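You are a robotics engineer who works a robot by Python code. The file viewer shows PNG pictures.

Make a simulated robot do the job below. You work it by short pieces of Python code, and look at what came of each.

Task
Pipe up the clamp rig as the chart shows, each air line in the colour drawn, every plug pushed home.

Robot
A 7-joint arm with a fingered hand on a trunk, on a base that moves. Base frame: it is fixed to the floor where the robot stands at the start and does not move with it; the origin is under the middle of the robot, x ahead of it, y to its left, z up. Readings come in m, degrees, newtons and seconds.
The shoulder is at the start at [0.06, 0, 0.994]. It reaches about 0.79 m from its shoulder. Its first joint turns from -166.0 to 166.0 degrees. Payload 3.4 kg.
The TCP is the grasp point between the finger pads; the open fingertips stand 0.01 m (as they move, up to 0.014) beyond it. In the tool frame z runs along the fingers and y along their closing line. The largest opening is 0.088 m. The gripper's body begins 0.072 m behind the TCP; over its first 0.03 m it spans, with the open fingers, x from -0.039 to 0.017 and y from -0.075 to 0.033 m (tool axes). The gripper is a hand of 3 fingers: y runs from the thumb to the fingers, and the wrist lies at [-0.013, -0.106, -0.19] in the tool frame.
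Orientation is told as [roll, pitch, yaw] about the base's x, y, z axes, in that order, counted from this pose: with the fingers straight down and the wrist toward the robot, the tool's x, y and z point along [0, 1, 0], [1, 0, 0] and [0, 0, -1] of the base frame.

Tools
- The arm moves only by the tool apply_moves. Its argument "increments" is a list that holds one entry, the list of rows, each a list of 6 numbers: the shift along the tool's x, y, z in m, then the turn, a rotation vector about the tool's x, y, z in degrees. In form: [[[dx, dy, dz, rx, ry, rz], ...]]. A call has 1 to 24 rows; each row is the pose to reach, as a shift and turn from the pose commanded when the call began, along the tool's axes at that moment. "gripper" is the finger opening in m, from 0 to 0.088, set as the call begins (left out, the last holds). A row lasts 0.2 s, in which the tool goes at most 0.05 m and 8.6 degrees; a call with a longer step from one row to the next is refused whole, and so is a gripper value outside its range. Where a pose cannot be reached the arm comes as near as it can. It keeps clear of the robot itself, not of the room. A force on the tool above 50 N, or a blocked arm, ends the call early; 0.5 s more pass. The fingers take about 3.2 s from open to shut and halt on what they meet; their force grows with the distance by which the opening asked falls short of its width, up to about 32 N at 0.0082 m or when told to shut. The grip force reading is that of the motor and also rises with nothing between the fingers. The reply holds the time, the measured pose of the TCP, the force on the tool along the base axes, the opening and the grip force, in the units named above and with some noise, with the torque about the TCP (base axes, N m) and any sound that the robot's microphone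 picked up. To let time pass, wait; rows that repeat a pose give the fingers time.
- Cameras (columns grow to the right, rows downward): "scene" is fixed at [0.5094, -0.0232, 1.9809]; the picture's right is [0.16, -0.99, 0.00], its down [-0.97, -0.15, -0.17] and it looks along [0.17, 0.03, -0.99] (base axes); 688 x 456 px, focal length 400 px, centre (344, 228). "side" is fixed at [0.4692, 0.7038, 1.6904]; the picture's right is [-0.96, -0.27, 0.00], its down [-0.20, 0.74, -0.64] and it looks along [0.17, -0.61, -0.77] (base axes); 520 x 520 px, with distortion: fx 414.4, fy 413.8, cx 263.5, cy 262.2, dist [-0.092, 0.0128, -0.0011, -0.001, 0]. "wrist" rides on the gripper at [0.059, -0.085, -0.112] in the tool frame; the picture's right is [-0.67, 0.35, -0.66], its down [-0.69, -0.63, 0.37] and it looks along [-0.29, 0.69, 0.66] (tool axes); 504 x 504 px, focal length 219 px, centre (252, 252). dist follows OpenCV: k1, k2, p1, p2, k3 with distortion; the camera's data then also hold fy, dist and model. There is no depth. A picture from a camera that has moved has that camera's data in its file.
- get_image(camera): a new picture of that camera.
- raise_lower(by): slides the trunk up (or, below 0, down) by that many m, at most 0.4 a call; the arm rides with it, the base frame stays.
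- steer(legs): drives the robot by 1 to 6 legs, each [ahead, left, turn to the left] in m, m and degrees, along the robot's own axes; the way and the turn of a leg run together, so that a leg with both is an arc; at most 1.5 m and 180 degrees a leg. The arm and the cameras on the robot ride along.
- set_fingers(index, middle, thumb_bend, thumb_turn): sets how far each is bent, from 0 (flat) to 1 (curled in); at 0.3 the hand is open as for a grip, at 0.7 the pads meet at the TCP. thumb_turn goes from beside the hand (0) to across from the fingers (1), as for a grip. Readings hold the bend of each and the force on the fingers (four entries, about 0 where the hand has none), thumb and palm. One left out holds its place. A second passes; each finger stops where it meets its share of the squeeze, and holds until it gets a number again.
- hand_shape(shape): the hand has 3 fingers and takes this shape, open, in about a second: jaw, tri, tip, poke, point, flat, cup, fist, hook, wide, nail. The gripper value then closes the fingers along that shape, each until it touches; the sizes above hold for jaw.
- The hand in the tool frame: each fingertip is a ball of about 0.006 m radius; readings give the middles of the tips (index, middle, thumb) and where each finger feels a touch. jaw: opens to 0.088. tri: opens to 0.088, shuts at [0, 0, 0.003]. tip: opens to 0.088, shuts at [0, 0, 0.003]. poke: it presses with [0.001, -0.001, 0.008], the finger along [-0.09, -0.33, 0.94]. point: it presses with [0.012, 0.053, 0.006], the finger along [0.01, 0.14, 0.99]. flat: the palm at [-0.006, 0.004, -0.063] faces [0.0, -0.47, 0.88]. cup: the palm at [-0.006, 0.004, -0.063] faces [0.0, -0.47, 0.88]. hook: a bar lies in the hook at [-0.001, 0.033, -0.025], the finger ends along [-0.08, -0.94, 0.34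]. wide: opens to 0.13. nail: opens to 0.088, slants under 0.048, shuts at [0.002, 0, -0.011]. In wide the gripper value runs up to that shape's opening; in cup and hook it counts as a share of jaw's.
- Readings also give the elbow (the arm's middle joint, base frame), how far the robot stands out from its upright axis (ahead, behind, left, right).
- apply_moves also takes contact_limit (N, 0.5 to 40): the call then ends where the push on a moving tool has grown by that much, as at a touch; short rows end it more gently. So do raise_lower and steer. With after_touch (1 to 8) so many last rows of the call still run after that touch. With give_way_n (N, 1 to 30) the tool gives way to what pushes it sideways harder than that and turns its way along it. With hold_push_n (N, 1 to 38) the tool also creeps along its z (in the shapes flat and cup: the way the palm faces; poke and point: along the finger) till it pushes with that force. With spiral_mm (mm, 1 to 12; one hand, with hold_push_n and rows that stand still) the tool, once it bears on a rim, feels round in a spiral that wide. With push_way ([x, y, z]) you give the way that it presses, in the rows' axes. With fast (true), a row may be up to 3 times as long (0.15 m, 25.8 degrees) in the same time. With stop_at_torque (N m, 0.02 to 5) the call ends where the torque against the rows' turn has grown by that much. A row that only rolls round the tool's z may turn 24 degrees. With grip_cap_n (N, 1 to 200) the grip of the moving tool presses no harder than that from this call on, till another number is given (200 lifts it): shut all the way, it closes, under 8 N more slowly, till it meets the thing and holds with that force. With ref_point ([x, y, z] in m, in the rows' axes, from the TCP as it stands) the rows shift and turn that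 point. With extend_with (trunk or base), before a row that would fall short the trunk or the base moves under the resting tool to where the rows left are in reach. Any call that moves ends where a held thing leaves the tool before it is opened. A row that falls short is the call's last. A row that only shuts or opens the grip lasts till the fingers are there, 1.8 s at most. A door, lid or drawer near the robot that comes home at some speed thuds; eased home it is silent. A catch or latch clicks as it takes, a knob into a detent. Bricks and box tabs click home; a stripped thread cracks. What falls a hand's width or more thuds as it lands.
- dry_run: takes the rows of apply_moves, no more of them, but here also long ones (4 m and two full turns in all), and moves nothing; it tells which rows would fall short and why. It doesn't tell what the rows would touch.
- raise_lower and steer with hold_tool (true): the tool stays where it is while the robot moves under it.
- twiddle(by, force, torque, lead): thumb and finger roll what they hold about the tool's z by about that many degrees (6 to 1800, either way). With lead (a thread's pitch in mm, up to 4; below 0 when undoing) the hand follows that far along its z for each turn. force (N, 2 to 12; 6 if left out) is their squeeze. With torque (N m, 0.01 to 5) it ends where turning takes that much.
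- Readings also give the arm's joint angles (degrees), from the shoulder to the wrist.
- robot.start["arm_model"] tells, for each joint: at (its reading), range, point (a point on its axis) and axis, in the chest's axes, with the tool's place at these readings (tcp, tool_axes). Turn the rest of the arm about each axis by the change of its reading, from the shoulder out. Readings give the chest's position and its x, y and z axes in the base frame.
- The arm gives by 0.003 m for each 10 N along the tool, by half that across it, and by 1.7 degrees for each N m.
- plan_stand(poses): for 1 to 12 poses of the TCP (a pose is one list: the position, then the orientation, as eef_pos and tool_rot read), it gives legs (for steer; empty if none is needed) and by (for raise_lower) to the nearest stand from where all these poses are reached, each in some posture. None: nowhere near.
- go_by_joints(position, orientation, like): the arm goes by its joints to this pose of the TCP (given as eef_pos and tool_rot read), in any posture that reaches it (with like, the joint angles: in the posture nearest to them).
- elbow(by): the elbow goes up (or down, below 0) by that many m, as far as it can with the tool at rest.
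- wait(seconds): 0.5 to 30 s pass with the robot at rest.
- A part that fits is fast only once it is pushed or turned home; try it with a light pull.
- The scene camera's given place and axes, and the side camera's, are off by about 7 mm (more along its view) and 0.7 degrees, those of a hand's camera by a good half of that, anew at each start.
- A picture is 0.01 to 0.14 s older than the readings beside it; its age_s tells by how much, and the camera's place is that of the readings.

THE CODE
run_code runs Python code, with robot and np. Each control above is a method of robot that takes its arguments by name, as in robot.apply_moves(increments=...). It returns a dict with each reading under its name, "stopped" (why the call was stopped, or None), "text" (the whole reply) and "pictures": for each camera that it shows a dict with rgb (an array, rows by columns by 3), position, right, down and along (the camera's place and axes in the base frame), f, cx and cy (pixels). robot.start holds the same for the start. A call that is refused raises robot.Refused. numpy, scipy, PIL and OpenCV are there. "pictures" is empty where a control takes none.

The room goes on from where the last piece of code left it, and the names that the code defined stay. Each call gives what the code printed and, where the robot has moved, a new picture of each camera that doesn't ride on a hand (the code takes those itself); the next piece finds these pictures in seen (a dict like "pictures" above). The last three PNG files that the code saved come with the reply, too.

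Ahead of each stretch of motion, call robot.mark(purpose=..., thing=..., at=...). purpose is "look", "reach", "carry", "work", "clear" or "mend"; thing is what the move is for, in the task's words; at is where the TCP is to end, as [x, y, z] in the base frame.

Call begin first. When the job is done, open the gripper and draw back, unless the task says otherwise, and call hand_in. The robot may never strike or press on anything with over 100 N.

Request:
begin()

```text
The code runs in /workdir/runs/start0.
clock: 0.0
eef_pos: [0.3015, -0.2509, 1.1413]
tool_rot: [0.0, -0.1, 0.0]
contact_force: [0.6, 0.9, 0.5]
torque: [-0.02, 0.01, 0.01]
grip_width: 0.0875
gripper_force: 0.0
shape: jaw
bend: [0.3, 0.3, 0.3, 0.97]
finger forces: [0.1, 0.0, 0.0, 0.1, 0.0, 0.0]
fingertips: [[0.0046, 0.0484, 0.0015], [-0.0089, 0.0502, 0.0036], [0.0002, -0.0505, 0.0007]]
joint angles: [-24.7, -29.3, -59.3, 91.4, -3.3, 73.5, -38.0]
elbow: [-0.0281, -0.0745, 1.2299]
trunk travel left (down, up): [-0.467, 0.123]
robot x, y, heading: [0.002, -0.001, -0.0]
stands out: [0.365, 0.245, 0.239, 0.314]
chest position: [-0.001, -0.0004, 0.9944]
chest axes: [[1.0, 0.0, 0.0009], [0.0, 1.0, -0.0001], [-0.0009, 0.0001, 1.0]]
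at 0 s; pictures: scene, side
```

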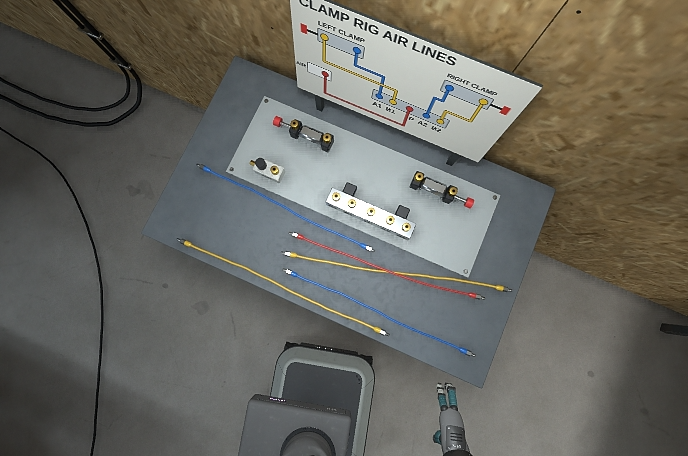

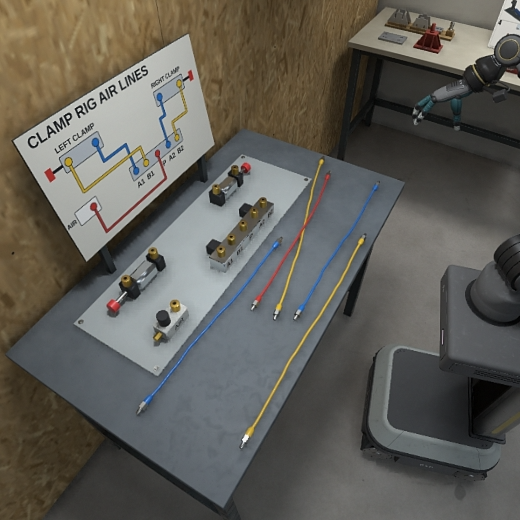

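```python
from PIL import Image
import cv2, json
print(robot.start.keys())
for k,v in robot.start.items():
    if k not in('pictures','text'): print(k,v)
P=robot.start['pictures']
for n,p in P.items():
    print(n,{k:v for k,v in p.items() if k!='rgb'})
def crop(p,box,s,name):
    im=Image.fromarray(p['rgb'] if isinstance(p,dict) else p).crop(box)
    im=im.resize((int(im.width*s),int(im.height*s)),Image.LANCZOS); im.save(name)
crop(P['scene'],(280,0,560,170),5,'a.png')
crop(P['scene'],(160,90,530,380),4,'b.png')
crop(P['side'],(60,130,400,470),4,'c.png')
```

```text
dict_keys(['stopped', 'text', 'clock', 'eef_pos', 'tool_rot', 'contact_force', 'torque', 'grip_width', 'gripper_force', 'shape', 'bend', 'finger forces', 'fingertips', 'joint angles', 'elbow', 'trunk travel left (down, up)', 'robot x, y, heading', 'stands out', 'chest position', 'chest axes', 'pictures', 'arm_model'])
stopped None
clock 0.0
eef_pos [0.3015, -0.2509, 1.1413]
tool_rot [0.0, -0.1, 0.0]
contact_force [0.6, 0.9, 0.5]
torque [-0.02, 0.01, 0.01]
grip_width 0.0875
gripper_force 0.0
shape jaw
bend [0.3, 0.3, 0.3, 0.97]
finger forces [0.1, 0.0, 0.0, 0.1, 0.0, 0.0]
fingertips [[0.0046, 0.0484, 0.0015], [-0.0089, 0.0502, 0.0036], [0.0002, -0.0505, 0.0007]]
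joint angles [-24.7, -29.3, -59.3, 91.4, -3.3, 73.5, -38.0]
elbow [-0.0281, -0.0745, 1.2299]
trunk travel left (down, up) [-0.467, 0.123]
robot x, y, heading [0.002, -0.001, -0.0]
stands out [0.365, 0.245, 0.239, 0.314]
chest position [-0.001, -0.0004, 0.9944]
chest axes [[1.0, 0.0, 0.0009], [0.0, 1.0, -0.0001], [-0.0009, 0.0001, 1.0]]
arm_model {'at': [-24.67, -29.35, -59.29, 91.42, -3.29, 73.54, -37.97], 'range': [[-164.0, 164.0], [-84.0, 118.0], [-147.0, 147.0], [2.0, 147.0], [-164.0, 164.0], [-115.0, 115.0], [-172.0, 172.0]], 'point': [[0.0607, -0.0001, -0.1532], [0.0609, -0.0001, 0.0003], [0.0261, -0.0161, 0.0684], [-0.0288, -0.0738, 0.2359], [0.0336, -0.14, 0.2886], [0.1972, -0.2646, 0.3368], [0.2393, -0.2646, 0.2808]], 'axis': [[-0.0009, 0.0001, -1.0], [-0.4173, 0.9087, 0.0004], [-0.4447, -0.2046, 0.872], [0.4682, 0.7768, 0.4211], [0.7743, -0.5903, 0.228], [0.4919, 0.7881, 0.37], [0.6012, 0.0, -0.7991]], 'slides': [False, False, False, False, False, False, False], 'tcp': [0.3029, -0.2519, 0.1469], 'tool_axes': [[0.0002, 1.0, 0.0002], [1.0, -0.0002, -0.0008], [-0.0008, 0.0002, -1.0]]}
scene {'position': array([ 0.5094, -0.0232,  1.9809]), 'right': array([ 0.1557, -0.9878,  0.    ]), 'down': array([-0.9738, -0.1535, -0.1677]), 'along': array([ 0.1656,  0.0261, -0.9858]), 'f': 399.6, 'cx': 344.0, 'cy': 228.0, 'age_s': 0.14}
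wrist {'position': array([ 0.2156, -0.1927,  1.2539]), 'right': array([ 0.3458, -0.6696,  0.6574]), 'down': array([-0.6303, -0.6848, -0.3659]), 'along': array([ 0.6951, -0.2878, -0.6588]), 'f': 218.9, 'cx': 252.0, 'cy': 252.0, 'age_s': 0.123}
side {'position': array([0.4692, 0.7038, 1.6904]), 'right': array([-0.9642, -0.2652,  0.    ]), 'down': array([-0.2046,  0.7438, -0.6363]), 'along': array([ 0.1688, -0.6135, -0.7715]), 'f': 414.4, 'cx': 263.5, 'cy': 262.2, 'fy': 413.8, 'dist': array([-0.092 ,  0.0128, -0.0011, -0.001 ,  0.    ]), 'model': 'radial', 'age_s': 0.112}
at 0 s; pictures: a.png, b.png, c.png
```

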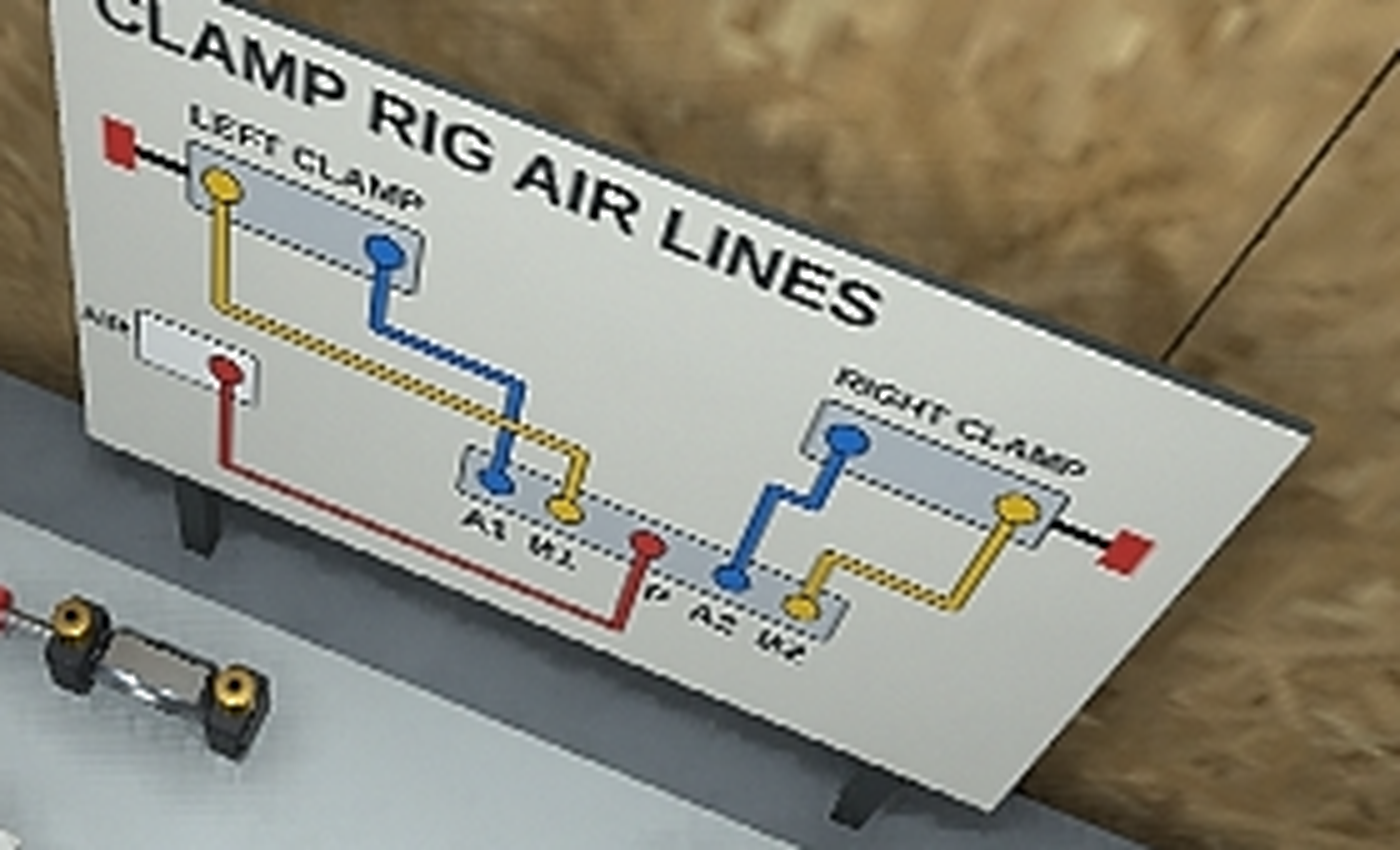

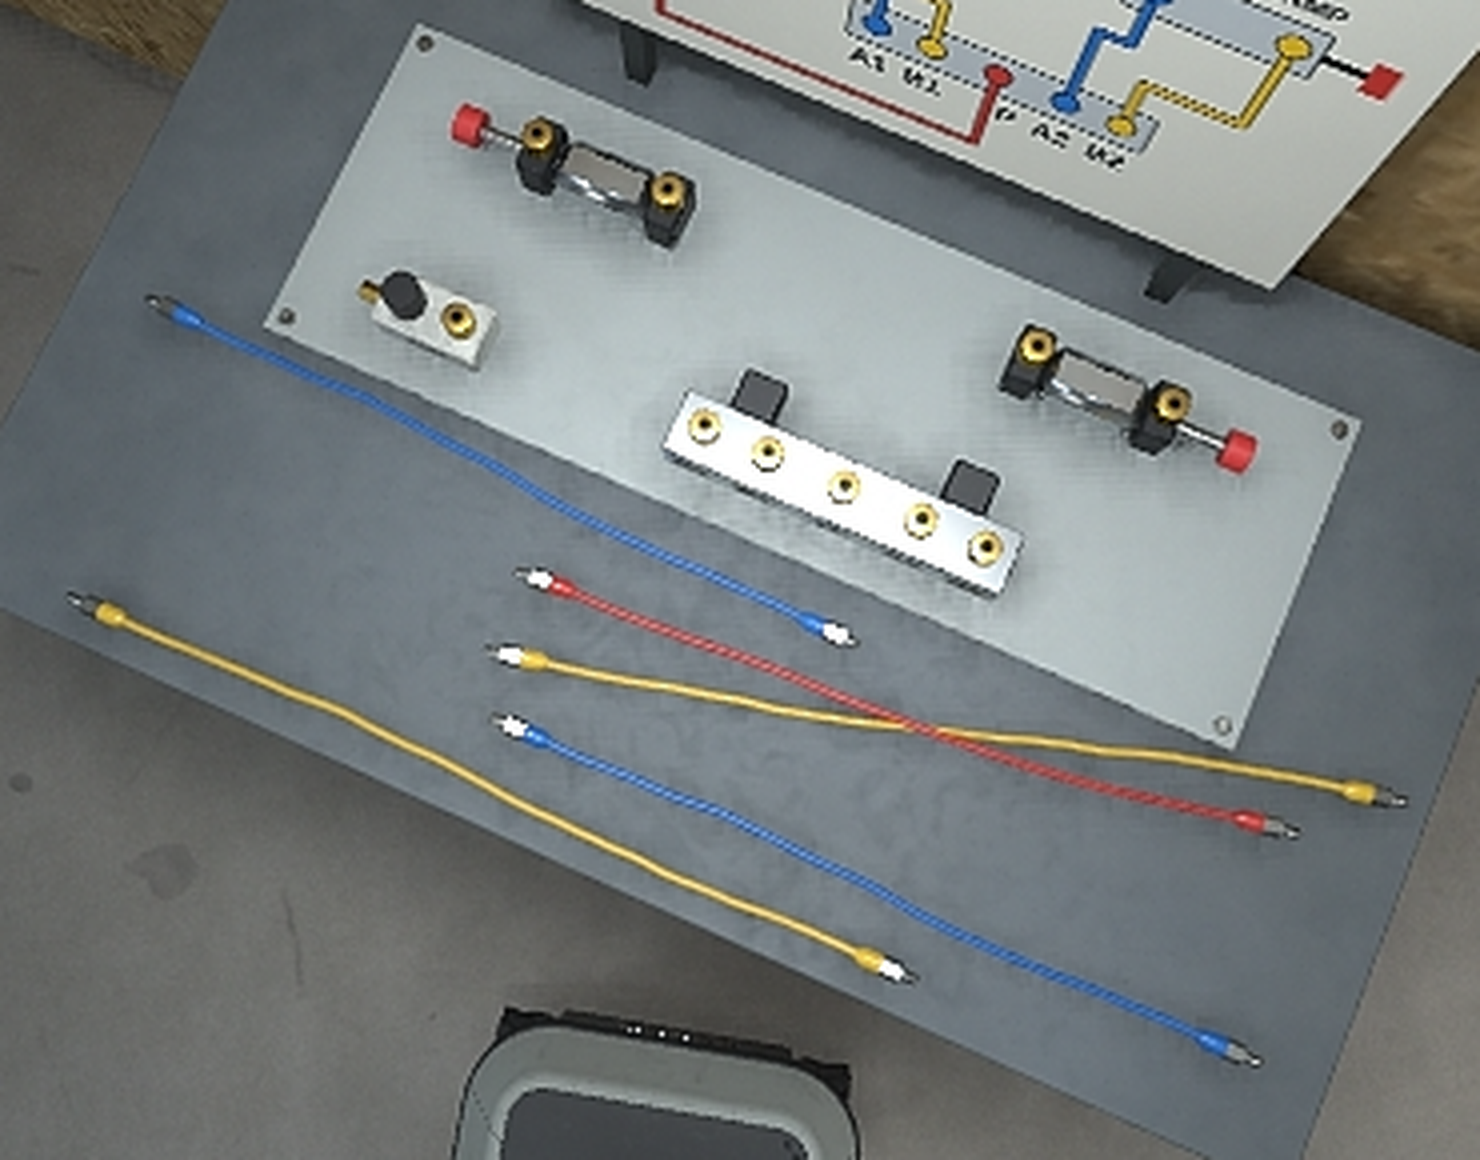

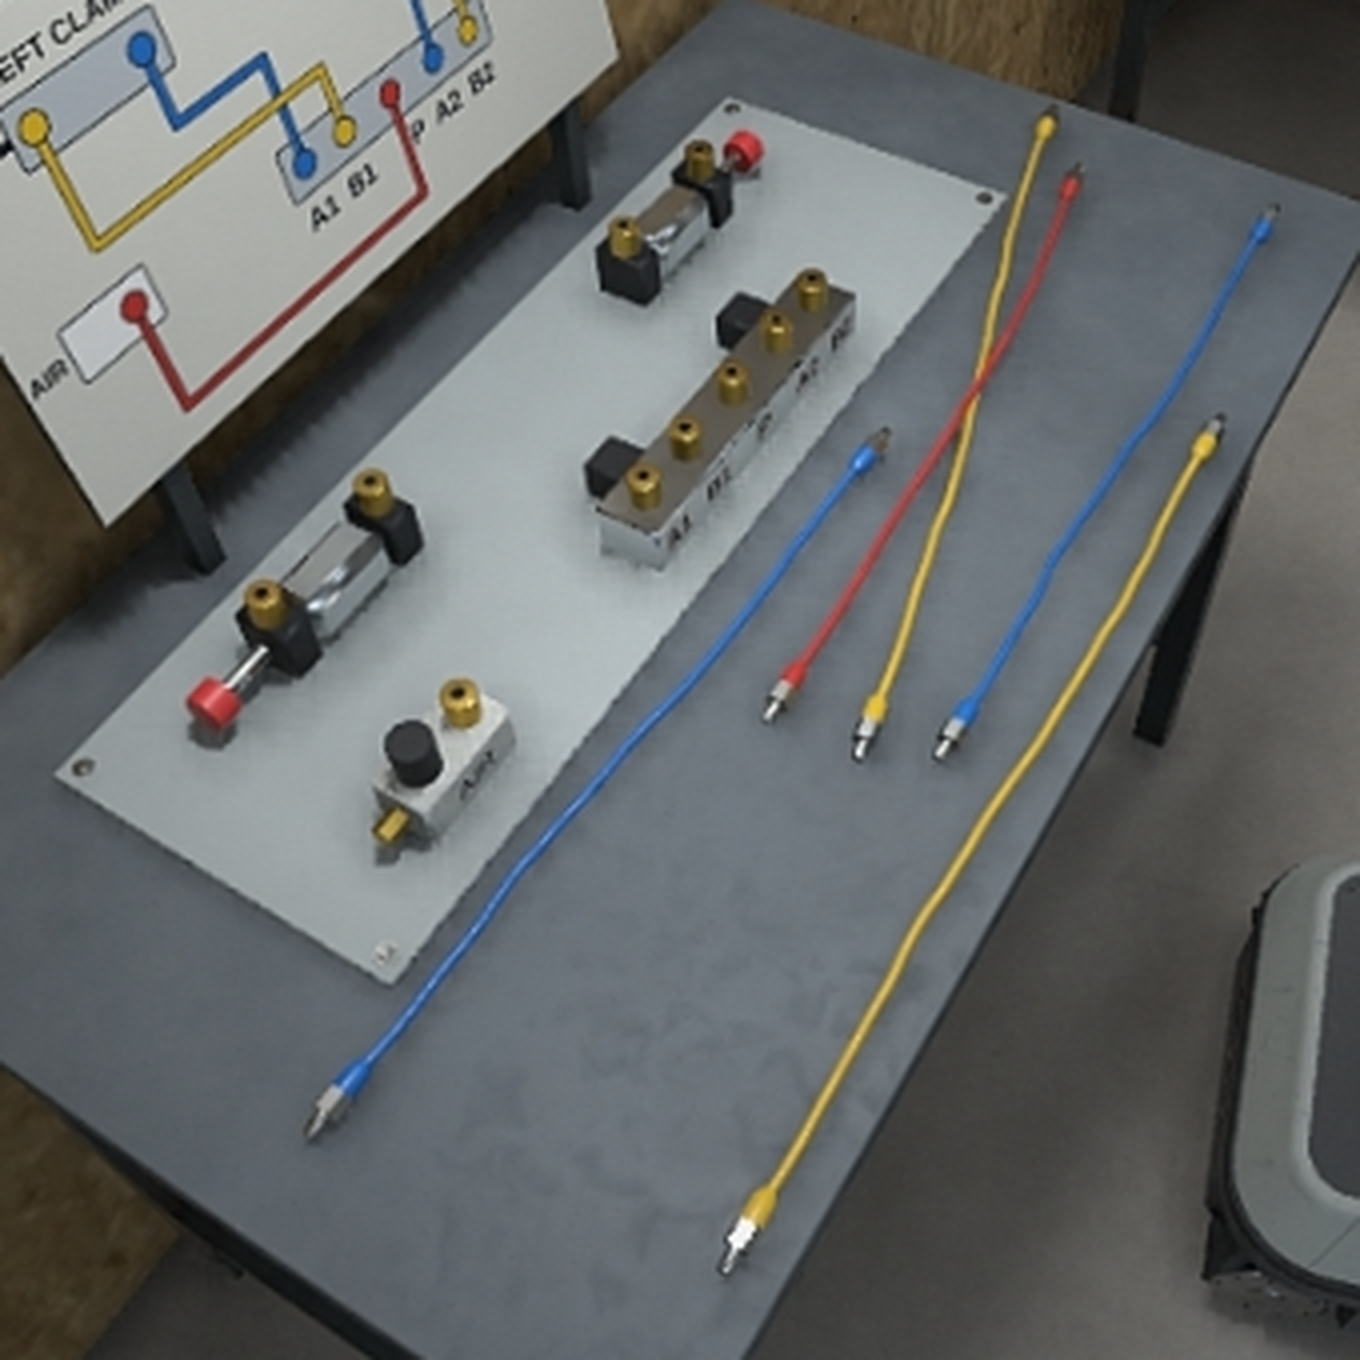

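```python
def grab(cam,n=6):
    ims=[];p=None
    for i in range(n):
        r=robot.get_image(camera=cam); p=r['pictures'][cam]; ims.append(p['rgb'].astype(float))
    p=dict(p); p['f32']=np.mean(ims,0); p['rgb']=np.clip(p['f32']+.5,0,255).astype(np.uint8); p['r']={k:v for k,v in r.items() if k!='pictures'}
    return p
S0=grab('scene',8); D0=grab('side',8); W0=grab('wrist',8)
print(W0['r'])
crop(W0,(0,0,504,504),2.5,'a.png')
crop(S0,(170,130,330,260),9,'b.png')
crop(D0,(120,260,320,460),7,'c.png')
```

```text
{'stopped': None, 'text': 'taken', 'taken': ''}
at 0 s; pictures: a.png, b.png, c.png
```

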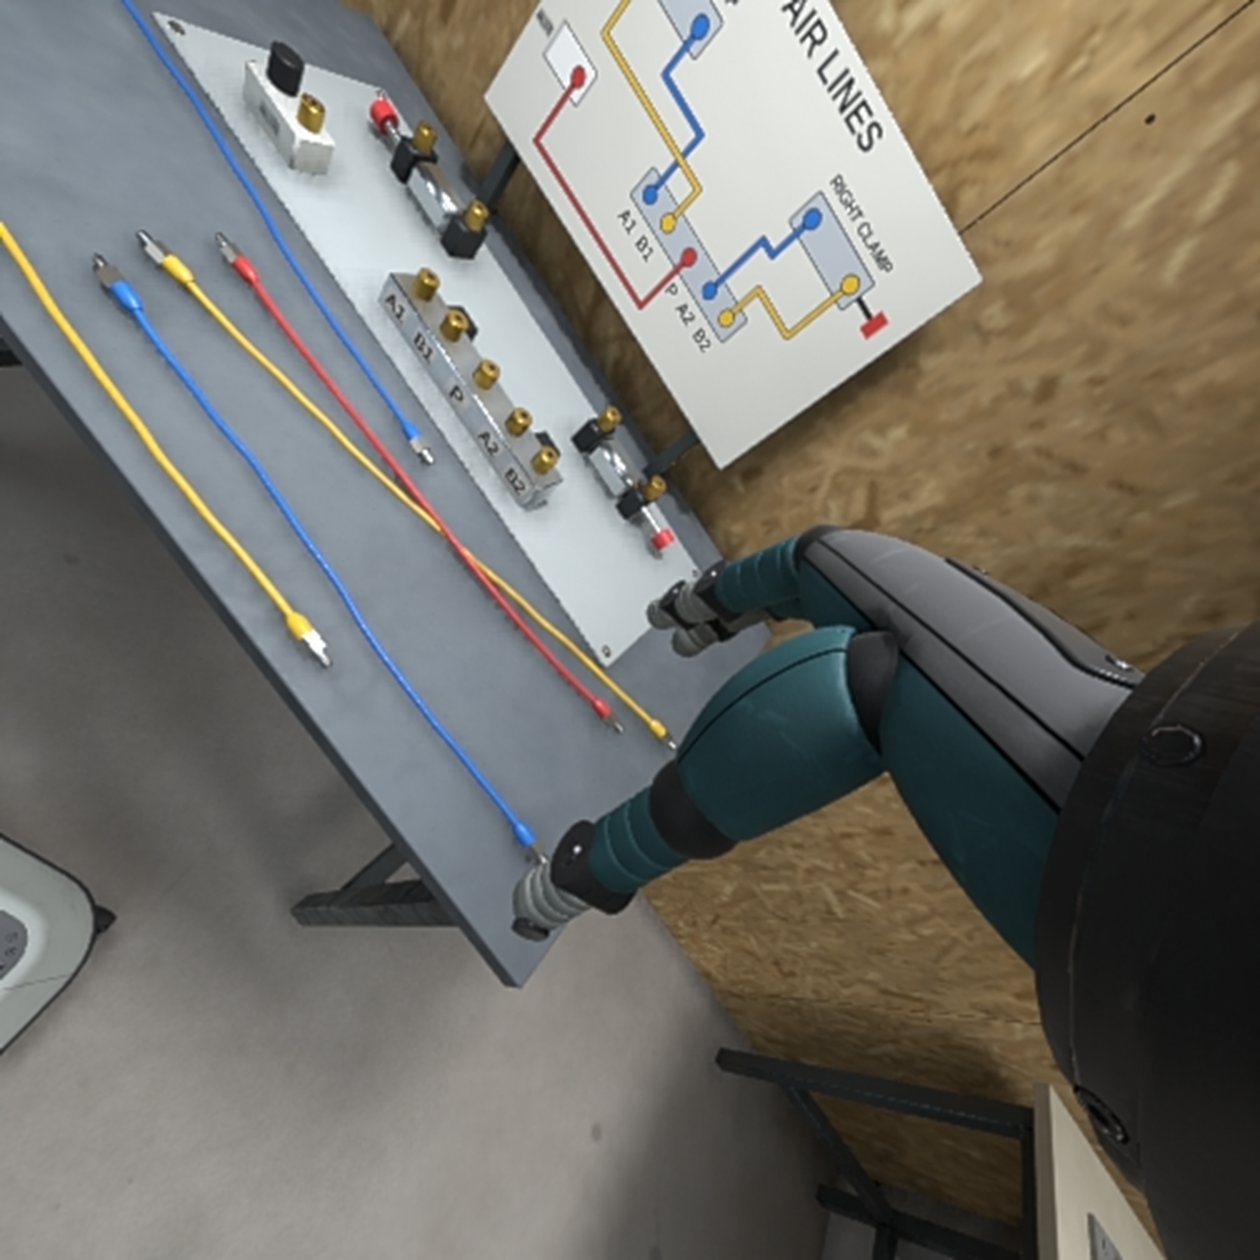

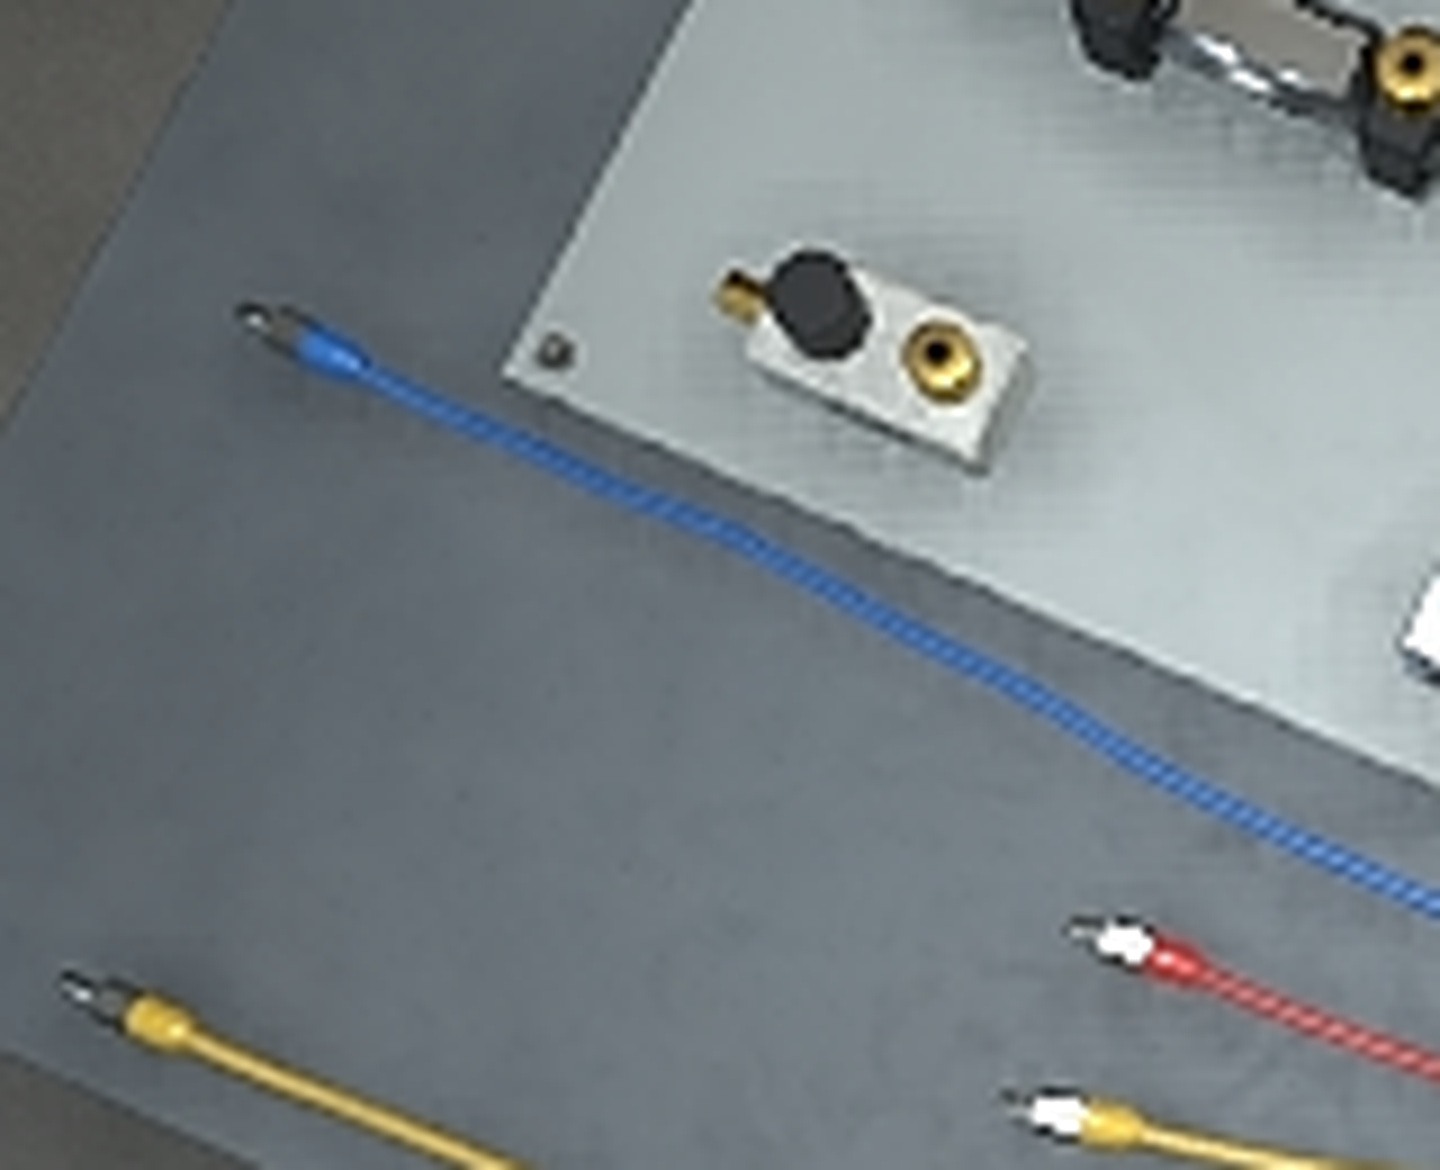

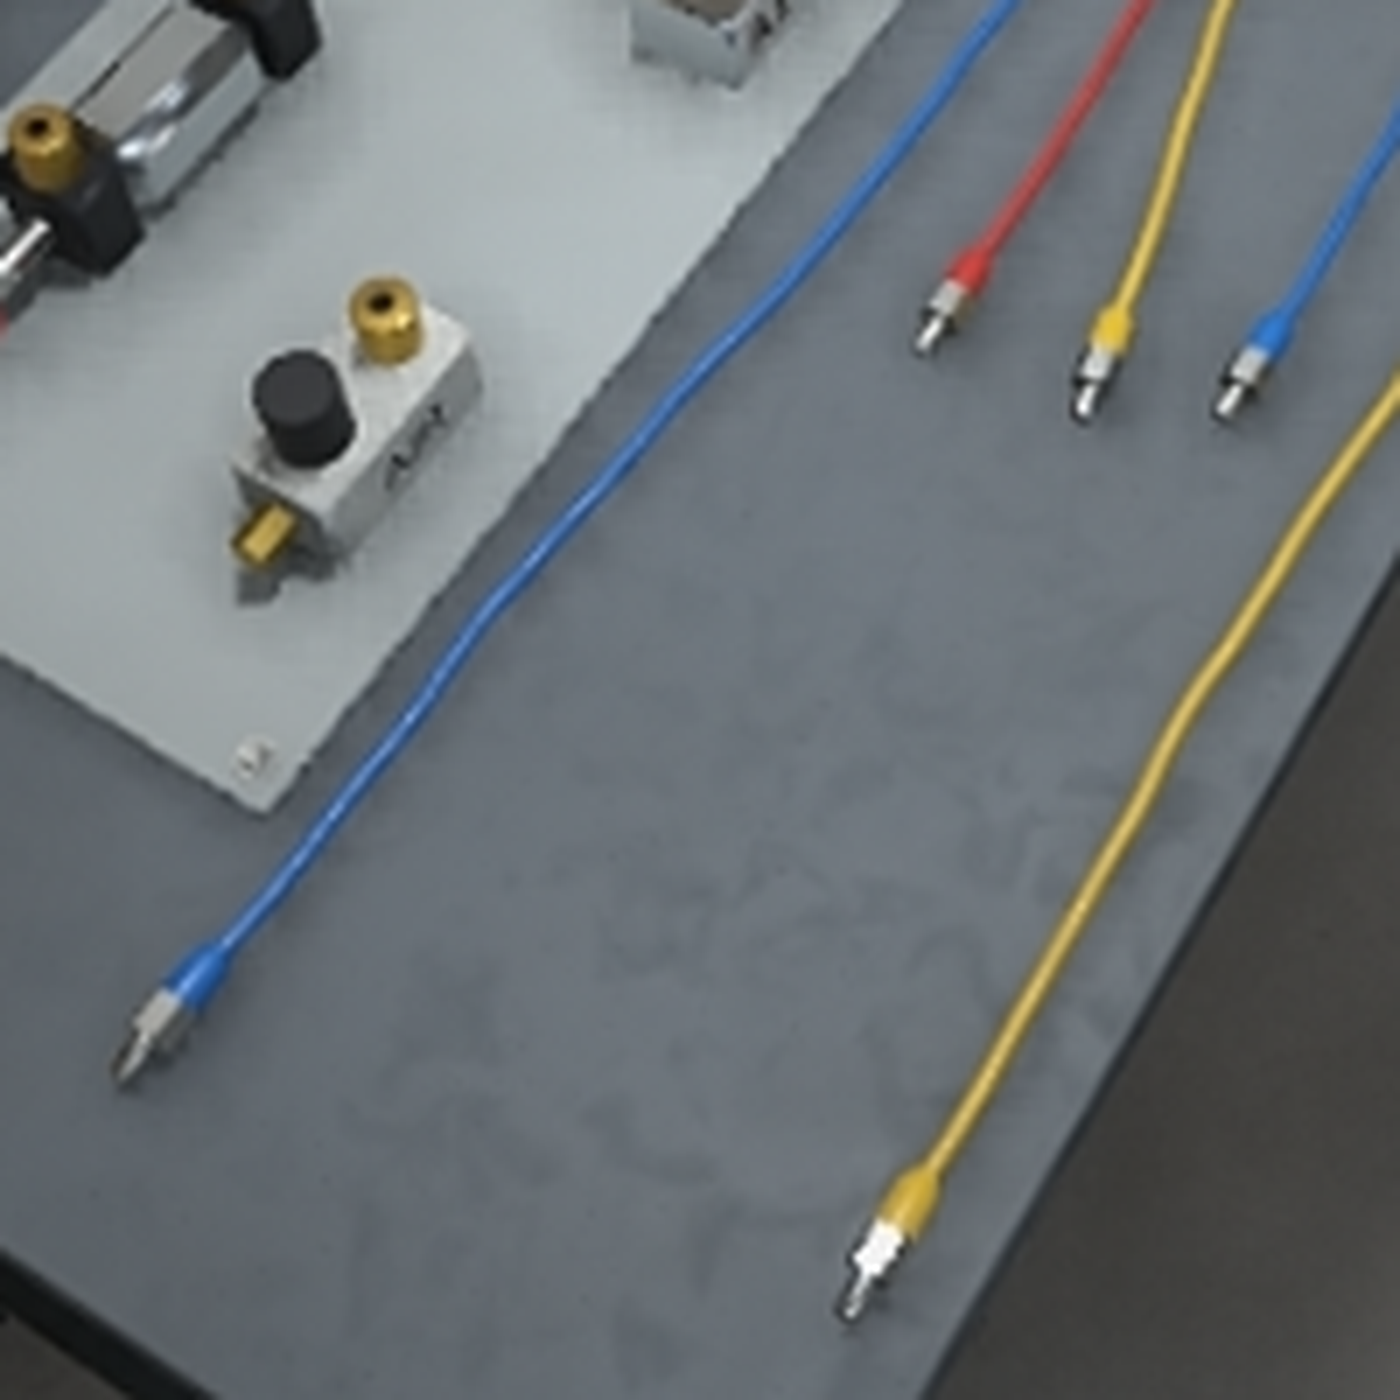

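```python
from scipy.spatial.transform import Rotation as Rot
from scipy.optimize import least_squares
np.set_printoptions(precision=4,suppress=True,linewidth=160)
def camR(p): 
    M=np.stack([p['right'],p['down'],p['along']],1); U,_,Vt=np.linalg.svd(M); return U@Vt
def Kd(p):
    return np.array([[p['f'],0,p['cx']],[0,p.get('fy',p['f']),p['cy']],[0,0,1.]]), np.array(p.get('dist',np.zeros(5)),float)
def proj(p,X):
    X=np.atleast_2d(X); Xc=(X-p['position'])@camR(p); K,d=Kd(p)
    x=Xc[:,0]/Xc[:,2]; y=Xc[:,1]/Xc[:,2]; r2=x*x+y*y; k=1+d[0]*r2+d[1]*r2*r2+d[4]*r2**3
    xd=x*k+2*d[2]*x*y+d[3]*(r2+2*x*x); yd=y*k+d[2]*(r2+2*y*y)+2*d[3]*x*y
    return np.stack([K[0,0]*xd+K[0,2],K[1,1]*yd+K[1,2]],1)
def ray(p,uv):
    K,d=Kd(p); n=cv2.undistortPoints(np.array([[uv]],float),K,d)[0,0]
    v=camR(p)@np.array([n[0],n[1],1]); return np.array(p['position'],float),v/np.linalg.norm(v)
def tri(obs):
    A=np.zeros((3,3));b=np.zeros(3);rs=[]
    for p,uv in obs:
        o,v=ray(p,uv); M=np.eye(3)-np.outer(v,v); A+=M;b+=M@o; rs.append((o,M))
    X=np.linalg.solve(A,b); return X,[np.linalg.norm(M@(X-o)) for o,M in rs]
def onz(p,uv,z):
    o,v=ray(p,uv); return o+v*(z-o[2])/v[2]
sc=lambda x,y:(160+x/4,90+y/4); sd=lambda x,y:(60+x/4,130+y/4); wr=lambda x,y:(x/2.5,y/2.5)
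pts={'Lo':(sc(538,132),sd(262,594),wr(427,129)),'Li':(sc(668,188),sd(370,481),wr(477,209)),
'Ri':(sc(1038,345),sd(623,228),wr(612,413)),'Ro':(sc(1174,403),sd(699,150),wr(657,484)),
'AIR':(sc(456,317),sd(458,693),wr(312,104)),
'A1':(sc(704,425),sd(643,477),wr(427,277)),'B1':(sc(767,451),sd(684,430),wr(455,318)),'P':(sc(844,485),sd(731,374),wr(488,368)),'A2':(sc(921,519),sd(776,323),wr(520,417)),'B2':(sc(986,547),sd(811,280),wr(546,456)),
's1':(sc(287,316),sd(385,953),wr(177,27)),'s2':(sc(425,43),sd(82,768),None),'s3':(sc(1340,429),sd(731,108),None),'s4':(sc(1222,725),sd(985,198),wr(606,651)),
'bl1_L':(sc(186,317),sd(352,1080),None),'bl1_R':(sc(816,624),sd(863,459),wr(411,431)),
'red_L':(sc(560,586),sd(794,675),wr(244,267)),'red_R':(sc(1249,822),sd(1070,186),wr(600,708)),
'ye1_L':(sc(533,659),sd(875,709),wr(177,268)),'ye1_R':(sc(1360,793),sd(1046,126),wr(657,728)),
'bl2_L':(sc(537,737),sd(965,713),wr(124,295)),'bl2_R':(sc(1214,1044),sd(1262,229),wr(523,832)),
'ye2_L':(sc(110,614),sd(760,1207),None),'ye2_R':(sc(869,961),sd(1205,445),wr(298,624))}
for k,(a,b,c) in pts.items():
    obs=[(S0,a),(D0,b)]+([(W0,c)] if c else [])
    X,e=tri(obs); print(k,X,np.round(e,4))
```

```text
Lo [0.9735 0.1969 0.8766] [0.007  0.0079 0.0011]
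Li [0.946  0.0947 0.8763] [0.007  0.0065 0.0007]
Ri [ 0.8697 -0.1868  0.8786] [0.0072 0.0067 0.0019]
Ro [ 0.8422 -0.2887  0.8789] [0.0078 0.006  0.0025]
AIR [0.8272 0.2304 0.8706] [0.0074 0.0075 0.0007]
A1 [0.7759 0.0401 0.8709] [0.0076 0.0071 0.0014]
B1 [ 0.7637 -0.0073  0.871 ] [0.0081 0.0076 0.0016]
P [ 0.748  -0.0656  0.8711] [0.0081 0.0071 0.002 ]
A2 [ 0.7322 -0.1234  0.8706] [0.0084 0.007  0.0024]
B2 [ 0.7191 -0.1713  0.8719] [0.0086 0.0067 0.0027]
s1 [0.8251 0.3729 0.8101] [0.0077 0.0092 0.0017]
s2 [1.063  0.311  0.8058] [0.0072 0.0072]
s3 [ 0.8593 -0.4224  0.8236] [0.006 0.006]
s4 [ 0.6253 -0.3659  0.8172] [0.0104 0.0074 0.0043]
bl1_L [0.8119 0.4486 0.8076] [0.0089 0.0089]
bl1_R [ 0.653  -0.0626  0.8151] [0.0093 0.0088 0.0026]
red_L [0.6506 0.1286 0.8143] [0.0099 0.0096 0.0017]
red_R [ 0.5586 -0.3913  0.8221] [0.011  0.0068 0.0048]
ye1_L [0.5946 0.1393 0.8132] [0.0097 0.0097 0.0017]
ye1_R [ 0.5919 -0.4664  0.823 ] [0.0099 0.0065 0.0039]
bl2_L [0.5389 0.127  0.8121] [0.0098 0.0095 0.0014]
bl2_R [ 0.4016 -0.3805  0.824 ] [0.0108 0.008  0.0037]
ye2_L [0.5775 0.4548 0.813 ] [0.0107 0.0107]
ye2_R [ 0.42   -0.1364  0.8179] [0.011  0.0095 0.0042]
at 0 s; pictures: none, as the robot has not moved
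```

```python
crop(S0,(220,320,520,456),5,'a.png')
crop(D0,(390,10,520,150),9,'b.png')
crop(D0,(320,200,520,520),4,'c.png')
for n,uv in dict(fl=(144,235),fr=(483,387),br=(554,188),bl=(234,56)).items(): print(n,onz(S0,uv,0.808))
for n,uv in dict(fl=(222,508),fr=(405,182),br=(243,130),bl=(7,355)).items(): print(n,onz(D0,uv,0.808))
print(onz(W0,wr(513,982),0.808))
print(robot.start['text'])
print([m for m in dir(robot) if not m.startswith('_')])
```

```text
fl [0.5932 0.591  0.808 ]
fr [ 0.3225 -0.4451  0.808 ]
br [ 0.9269 -0.6013  0.808 ]
bl [1.2051 0.4442 0.808 ]
fl [0.5772 0.6068 0.808 ]
fr [ 0.2982 -0.4587  0.808 ]
br [ 0.9096 -0.6047  0.808 ]
bl [1.1804 0.4463 0.808 ]
[ 0.3086 -0.4448  0.808 ]
clock: 0.0
eef_pos: [0.3015, -0.2509, 1.1413]
tool_rot: [0.0, -0.1, 0.0]
contact_force: [0.6, 0.9, 0.5]
torque: [-0.02, 0.01, 0.01]
grip_width: 0.0875
gripper_force: 0.0
shape: jaw
bend: [0.3, 0.3, 0.3, 0.97]
finger forces: [0.1, 0.0, 0.0, 0.1, 0.0, 0.0]
fingertips: [[0.0046, 0.0484, 0.0015], [-0.0089, 0.0502, 0.0036], [0.0002, -0.0505, 0.0007]]
joint angles: [-24.7, -29.3, -59.3, 91.4, -3.3, 73.5, -38.0]
elbow: [-0.0281, -0.0745, 1.2299]
trunk travel left (down, up): [-0.467, 0.123]
robot x, y, heading: [0.002, -0.001, -0.0]
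stands out: [0.365, 0.245, 0.239, 0.314]
chest position: [-0.001, -0.0004, 0.9944]
chest axes: [[1.0, 0.0, 0.0009], [0.0, 1.0, -0.0001], [-0.0009, 0.0001, 1.0]]
['Refused', 'start']
at 0 s; pictures: a.png, b.png, c.png
```

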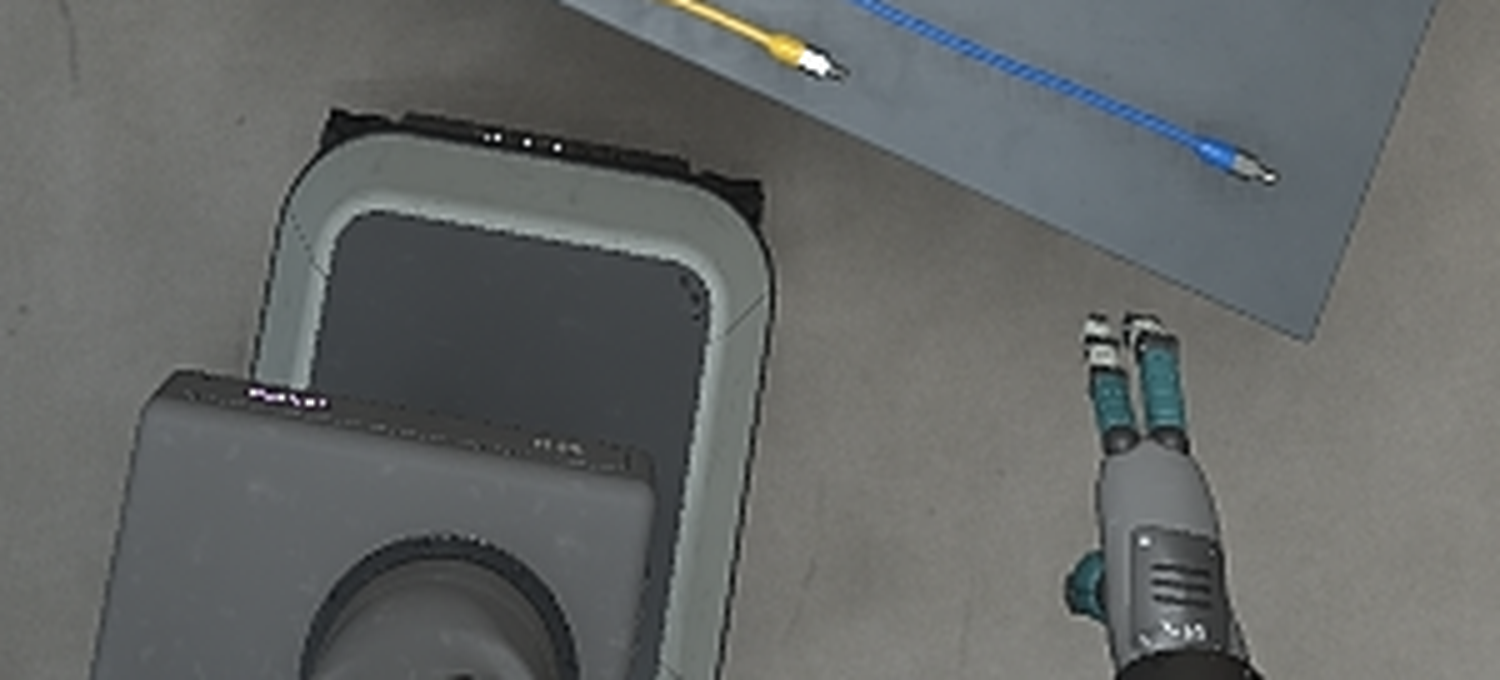

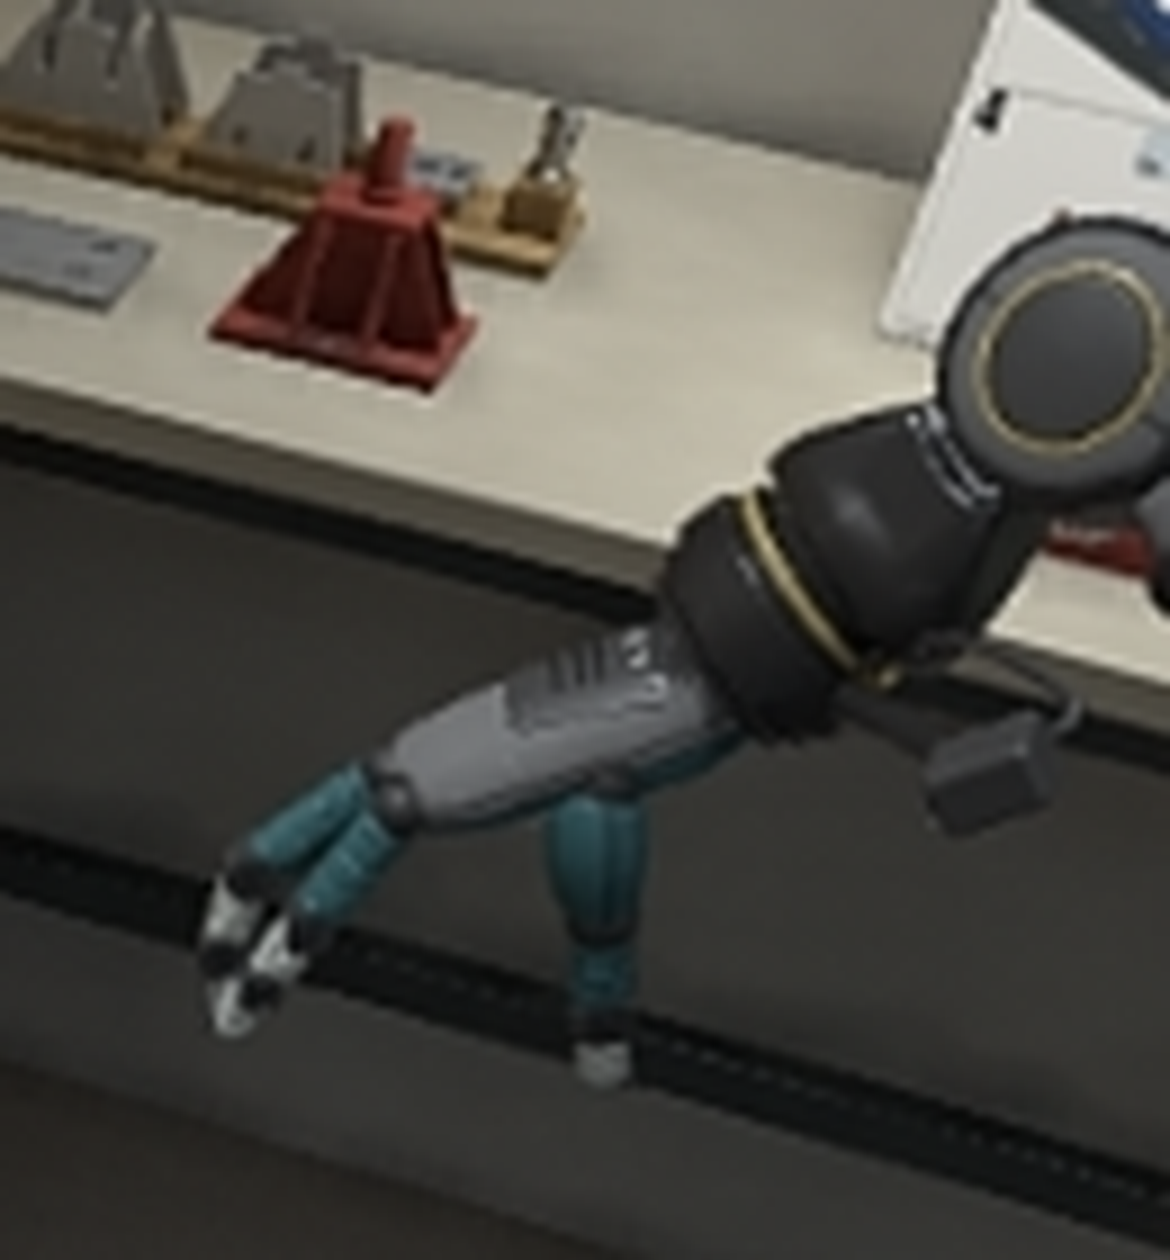

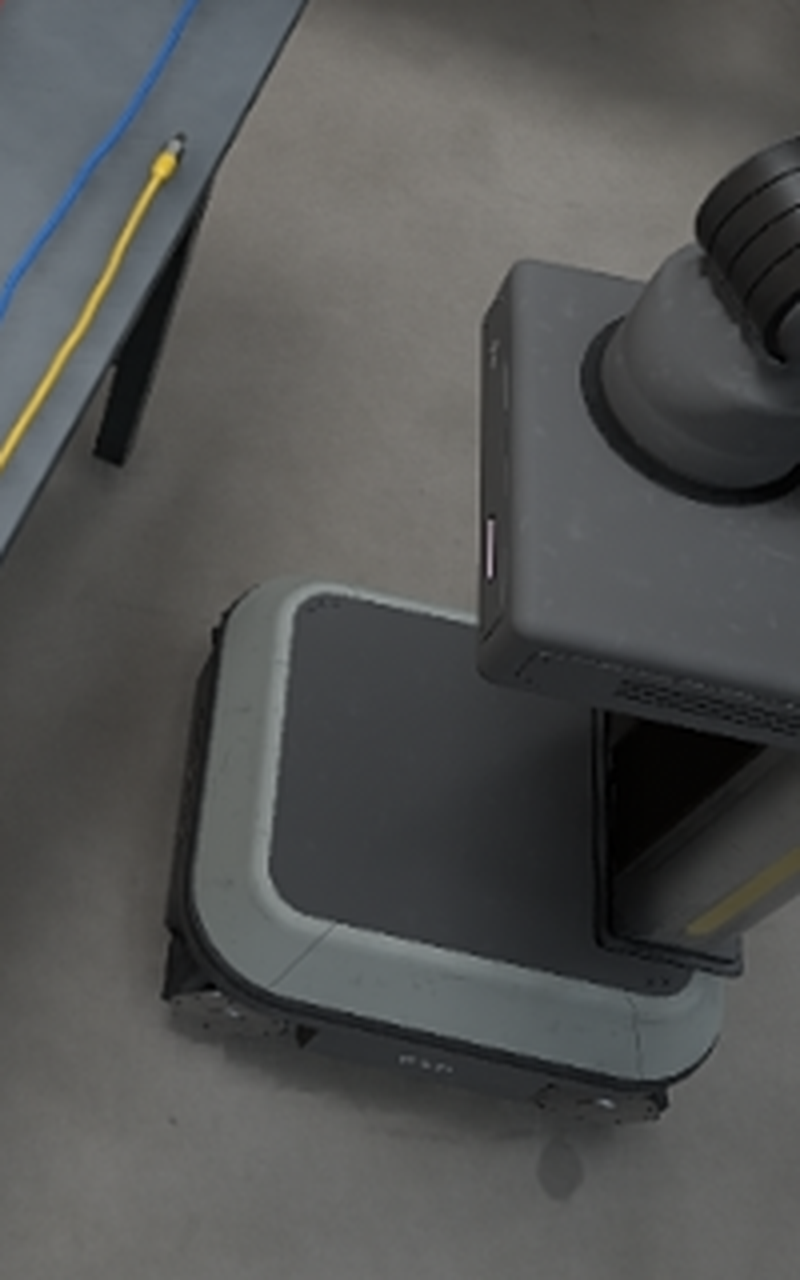

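```python
R0=np.array([[0,1,0],[1,0,0],[0,0,-1.]]).T
def rpy2R(r): return Rot.from_euler('xyz',r,degrees=True).as_matrix()@R0
def R2rpy(R): return Rot.from_matrix(R@R0.T).as_euler('xyz',degrees=True)
def adj(p,c):
    q=dict(p); R=camR(p); q['position']=p['position']+R@c[:3]; R2=R@Rot.from_rotvec(c[3:6]).as_matrix()
    q['right'],q['down'],q['along']=R2.T; return q
def darkc(p,uv,r=1.8):
    g=p['f32'].sum(2) if 'f32' in p else p['rgb'].astype(float).sum(2)
    s=8; x0,y0=int(uv[0])-8,int(uv[1])-8
    G=cv2.resize(g[y0:y0+17,x0:x0+17],None,fx=s,fy=s,interpolation=cv2.INTER_CUBIC)
    yy,xx=np.mgrid[:G.shape[0],:G.shape[1]]; X=x0+(xx+.5)/s; Y=y0+(yy+.5)/s
    c=np.array(uv,float)
    for i in range(3):
        m=(X-c[0])**2+(Y-c[1])**2<r*r; th=(G[m].min()+np.percentile(G[m],70))/2
        w=np.clip(th-G,0,None)*m; c=np.array([(w*X).sum(),(w*Y).sum()])/w.sum()
    return c
PORTS=['Lo','Li','Ri','Ro','AIR','A1','B1','P','A2','B2']
OBS=[] # (camname, pic(meta), pointname, uv, sigma)
meta=lambda p:{k:v for k,v in p.items() if k not in('rgb','f32','r')}
for k,(a,b,c) in pts.items():
    for cn,p,uv in(('scene',S0,a),('side',D0,b),('wrist',W0,c)):
        if uv is None: continue
        if k in PORTS and cn!='wrist':
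            u2=darkc(p,uv,1.4); print(k,cn,u2-uv); uv=u2
        OBS.append((cn,meta(p),k,np.array(uv),0.3 if k in PORTS else (0.4 if k[0]=='s' else 0.7)))
PT={k:tri([(S0,a),(D0,b)])[0] for k,(a,b,c) in pts.items()}
CAL={c:np.zeros(6) for c in('scene','side','wrist')}
FIX=[] # (cam, meta, X, uv, sigma)
KNOWN=[] # (name, X, sigma3)
def bundle(verbose=True):
    names=list(PT); cams=list(CAL)
    groups=[['Lo','Li','Ri','Ro'],['A1','B1','P','A2','B2'],['s1','s2','s3','s4'],[n for n in names if n[-2:] in('_L','_R')]]
    x0=np.concatenate([CAL[c] for c in cams]+[PT[n] for n in names])
    def un(x): return {c:x[6*i:6*i+6] for i,c in enumerate(cams)},{n:x[18+3*i:21+3*i] for i,n in enumerate(names)}
    def f(x):
        C,X=un(x); r=[]; cache={}
        for cn,p,k,uv,s in OBS:
            key=(cn,tuple(p['position']))
            if key not in cache: cache[key]=adj(p,C[cn])
            r.append((proj(cache[key],X[k])[0]-uv)/s)
        for cn,p,Y,uv,s in FIX: r.append((proj(adj(p,C[cn]),Y)[0]-uv)/s)
        for n,Y,s in KNOWN: r.append((X[n]-Y)/s)
        for c in cams:
            k=.55 if c=='wrist' else 1
            r.append(C[c]/(k*np.array([.005,.005,.009,.008,.008,.008])))
        for g in groups:
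            z=np.array([X[n][2] for n in g]); r.append((z-z.mean())/0.0003)
        return np.concatenate(r)
    s=least_squares(f,x0,loss='soft_l1',f_scale=2,x_scale=0.01); C,X=un(s.x); CAL.update(C); PT.update(X)
    if verbose:
        print('rms',np.sqrt(np.mean(s.fun**2)))
        for c in cams: print(c,CAL[c][:3],np.degrees(CAL[c][3:]))
    return s
bundle()
for k in PT: print(k,PT[k])
S=adj(S0,CAL['scene']);D=adj(D0,CAL['side']);W=adj(W0,CAL['wrist'])
print('chest',tri([(S,(249,401)),(D,(450,359))]),tri([(S,(350,416)),(D,(449,266))]))
st=robot.start; Rt=rpy2R(st['tool_rot']); tips=np.array(st['fingertips'])@Rt.T+st['eef_pos']
print(proj(S,tips),(proj(S,tips)-[220,320])*5,(proj(D,tips)-[390,10])*9,proj(W,tips)*2.5,proj(W0,tips)*2.5)
```

```text
Lo scene [-0.3901  0.0934]
Lo side [-0.07   -0.3773]
Li scene [-0.0211  0.026 ]
Li side [-0.0891 -0.0341]
Ri scene [0.0333 0.1387]
Ri side [ 0.0645 -0.7847]
Ro scene [0.3618 0.2293]
Ro side [ 0.0125 -0.1802]
AIR scene [ 0.0553 -0.1921]
AIR side [0.1669 0.0085]
A1 scene [ 0.0775 -0.2426]
A1 side [ 0.1138 -0.3404]
B1 scene [0.2605 0.231 ]
B1 side [ 0.145  -0.6991]
P scene [ 0.1189 -0.257 ]
P side [ 0.2189 -0.6093]
A2 scene [0.5603 0.0171]
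A2 side [ 0.1113 -0.9081]
B2 scene [0.4485 0.0514]
B2 side [ 0.2439 -0.4998]
rms 0.4394043096710897
scene [ 0.0003  0.002  -0.0076] [-0.3624  0.1117 -0.3538]
side [-0.0027  0.0013  0.01  ] [ 0.0128 -0.2795  0.3263]
wrist [ 0.     -0.0002 -0.0012] [-0.0769 -0.079  -0.0712]
Lo [0.9714 0.1973 0.876 ]
Li [0.9446 0.095  0.8758]
Ri [ 0.8704 -0.1883  0.8759]
Ro [ 0.8434 -0.2908  0.8758]
AIR [0.8255 0.2304 0.8699]
A1 [0.7756 0.0397 0.8691]
B1 [ 0.763  -0.0083  0.8691]
P [ 0.748  -0.0666  0.8691]
A2 [ 0.7323 -0.1252  0.869 ]
B2 [ 0.7195 -0.1733  0.8691]
s1 [0.8228 0.3725 0.8101]
s2 [1.0581 0.3112 0.81  ]
s3 [ 0.8642 -0.4324  0.81  ]
s4 [ 0.6275 -0.3703  0.81  ]
bl1_L [0.8083 0.4476 0.8116]
bl1_R [ 0.6532 -0.0635  0.8116]
red_L [0.6499 0.1283 0.8116]
red_R [ 0.5611 -0.3979  0.8116]
ye1_L [0.5937 0.1388 0.8116]
ye1_R [ 0.5953 -0.4746  0.8117]
bl2_L [0.5376 0.1265 0.8116]
bl2_R [ 0.4028 -0.3887  0.8116]
ye2_L [0.5759 0.4533 0.8116]
ye2_R [ 0.4202 -0.1391  0.8116]
chest (array([0.1756, 0.1841, 0.8211]), [np.float64(0.0006356658024996258), np.float64(0.0006356658024996804)]) (array([ 0.1801, -0.097 ,  0.8249]), [np.float64(0.002071332322719258), np.float64(0.0020713323227192584)])
[[438.9079 388.7731]
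 [445.3898 388.7316]
 [435.0181 441.1324]] [[1094.5397  343.8654]
 [1126.949   343.6581]
 [1075.0907  605.6618]] [[ 251.1672 1019.2836]
 [ 243.3128  998.9206]
 [ 625.0529 1069.2382]] [[652.5056 611.4123]
 [675.3975 637.3991]
 [520.8024 904.7298]] [[651.9623 611.4633]
 [675.0193 637.6035]
 [519.3146 907.8261]]
at 0 s; pictures: none, as the robot has not moved
```

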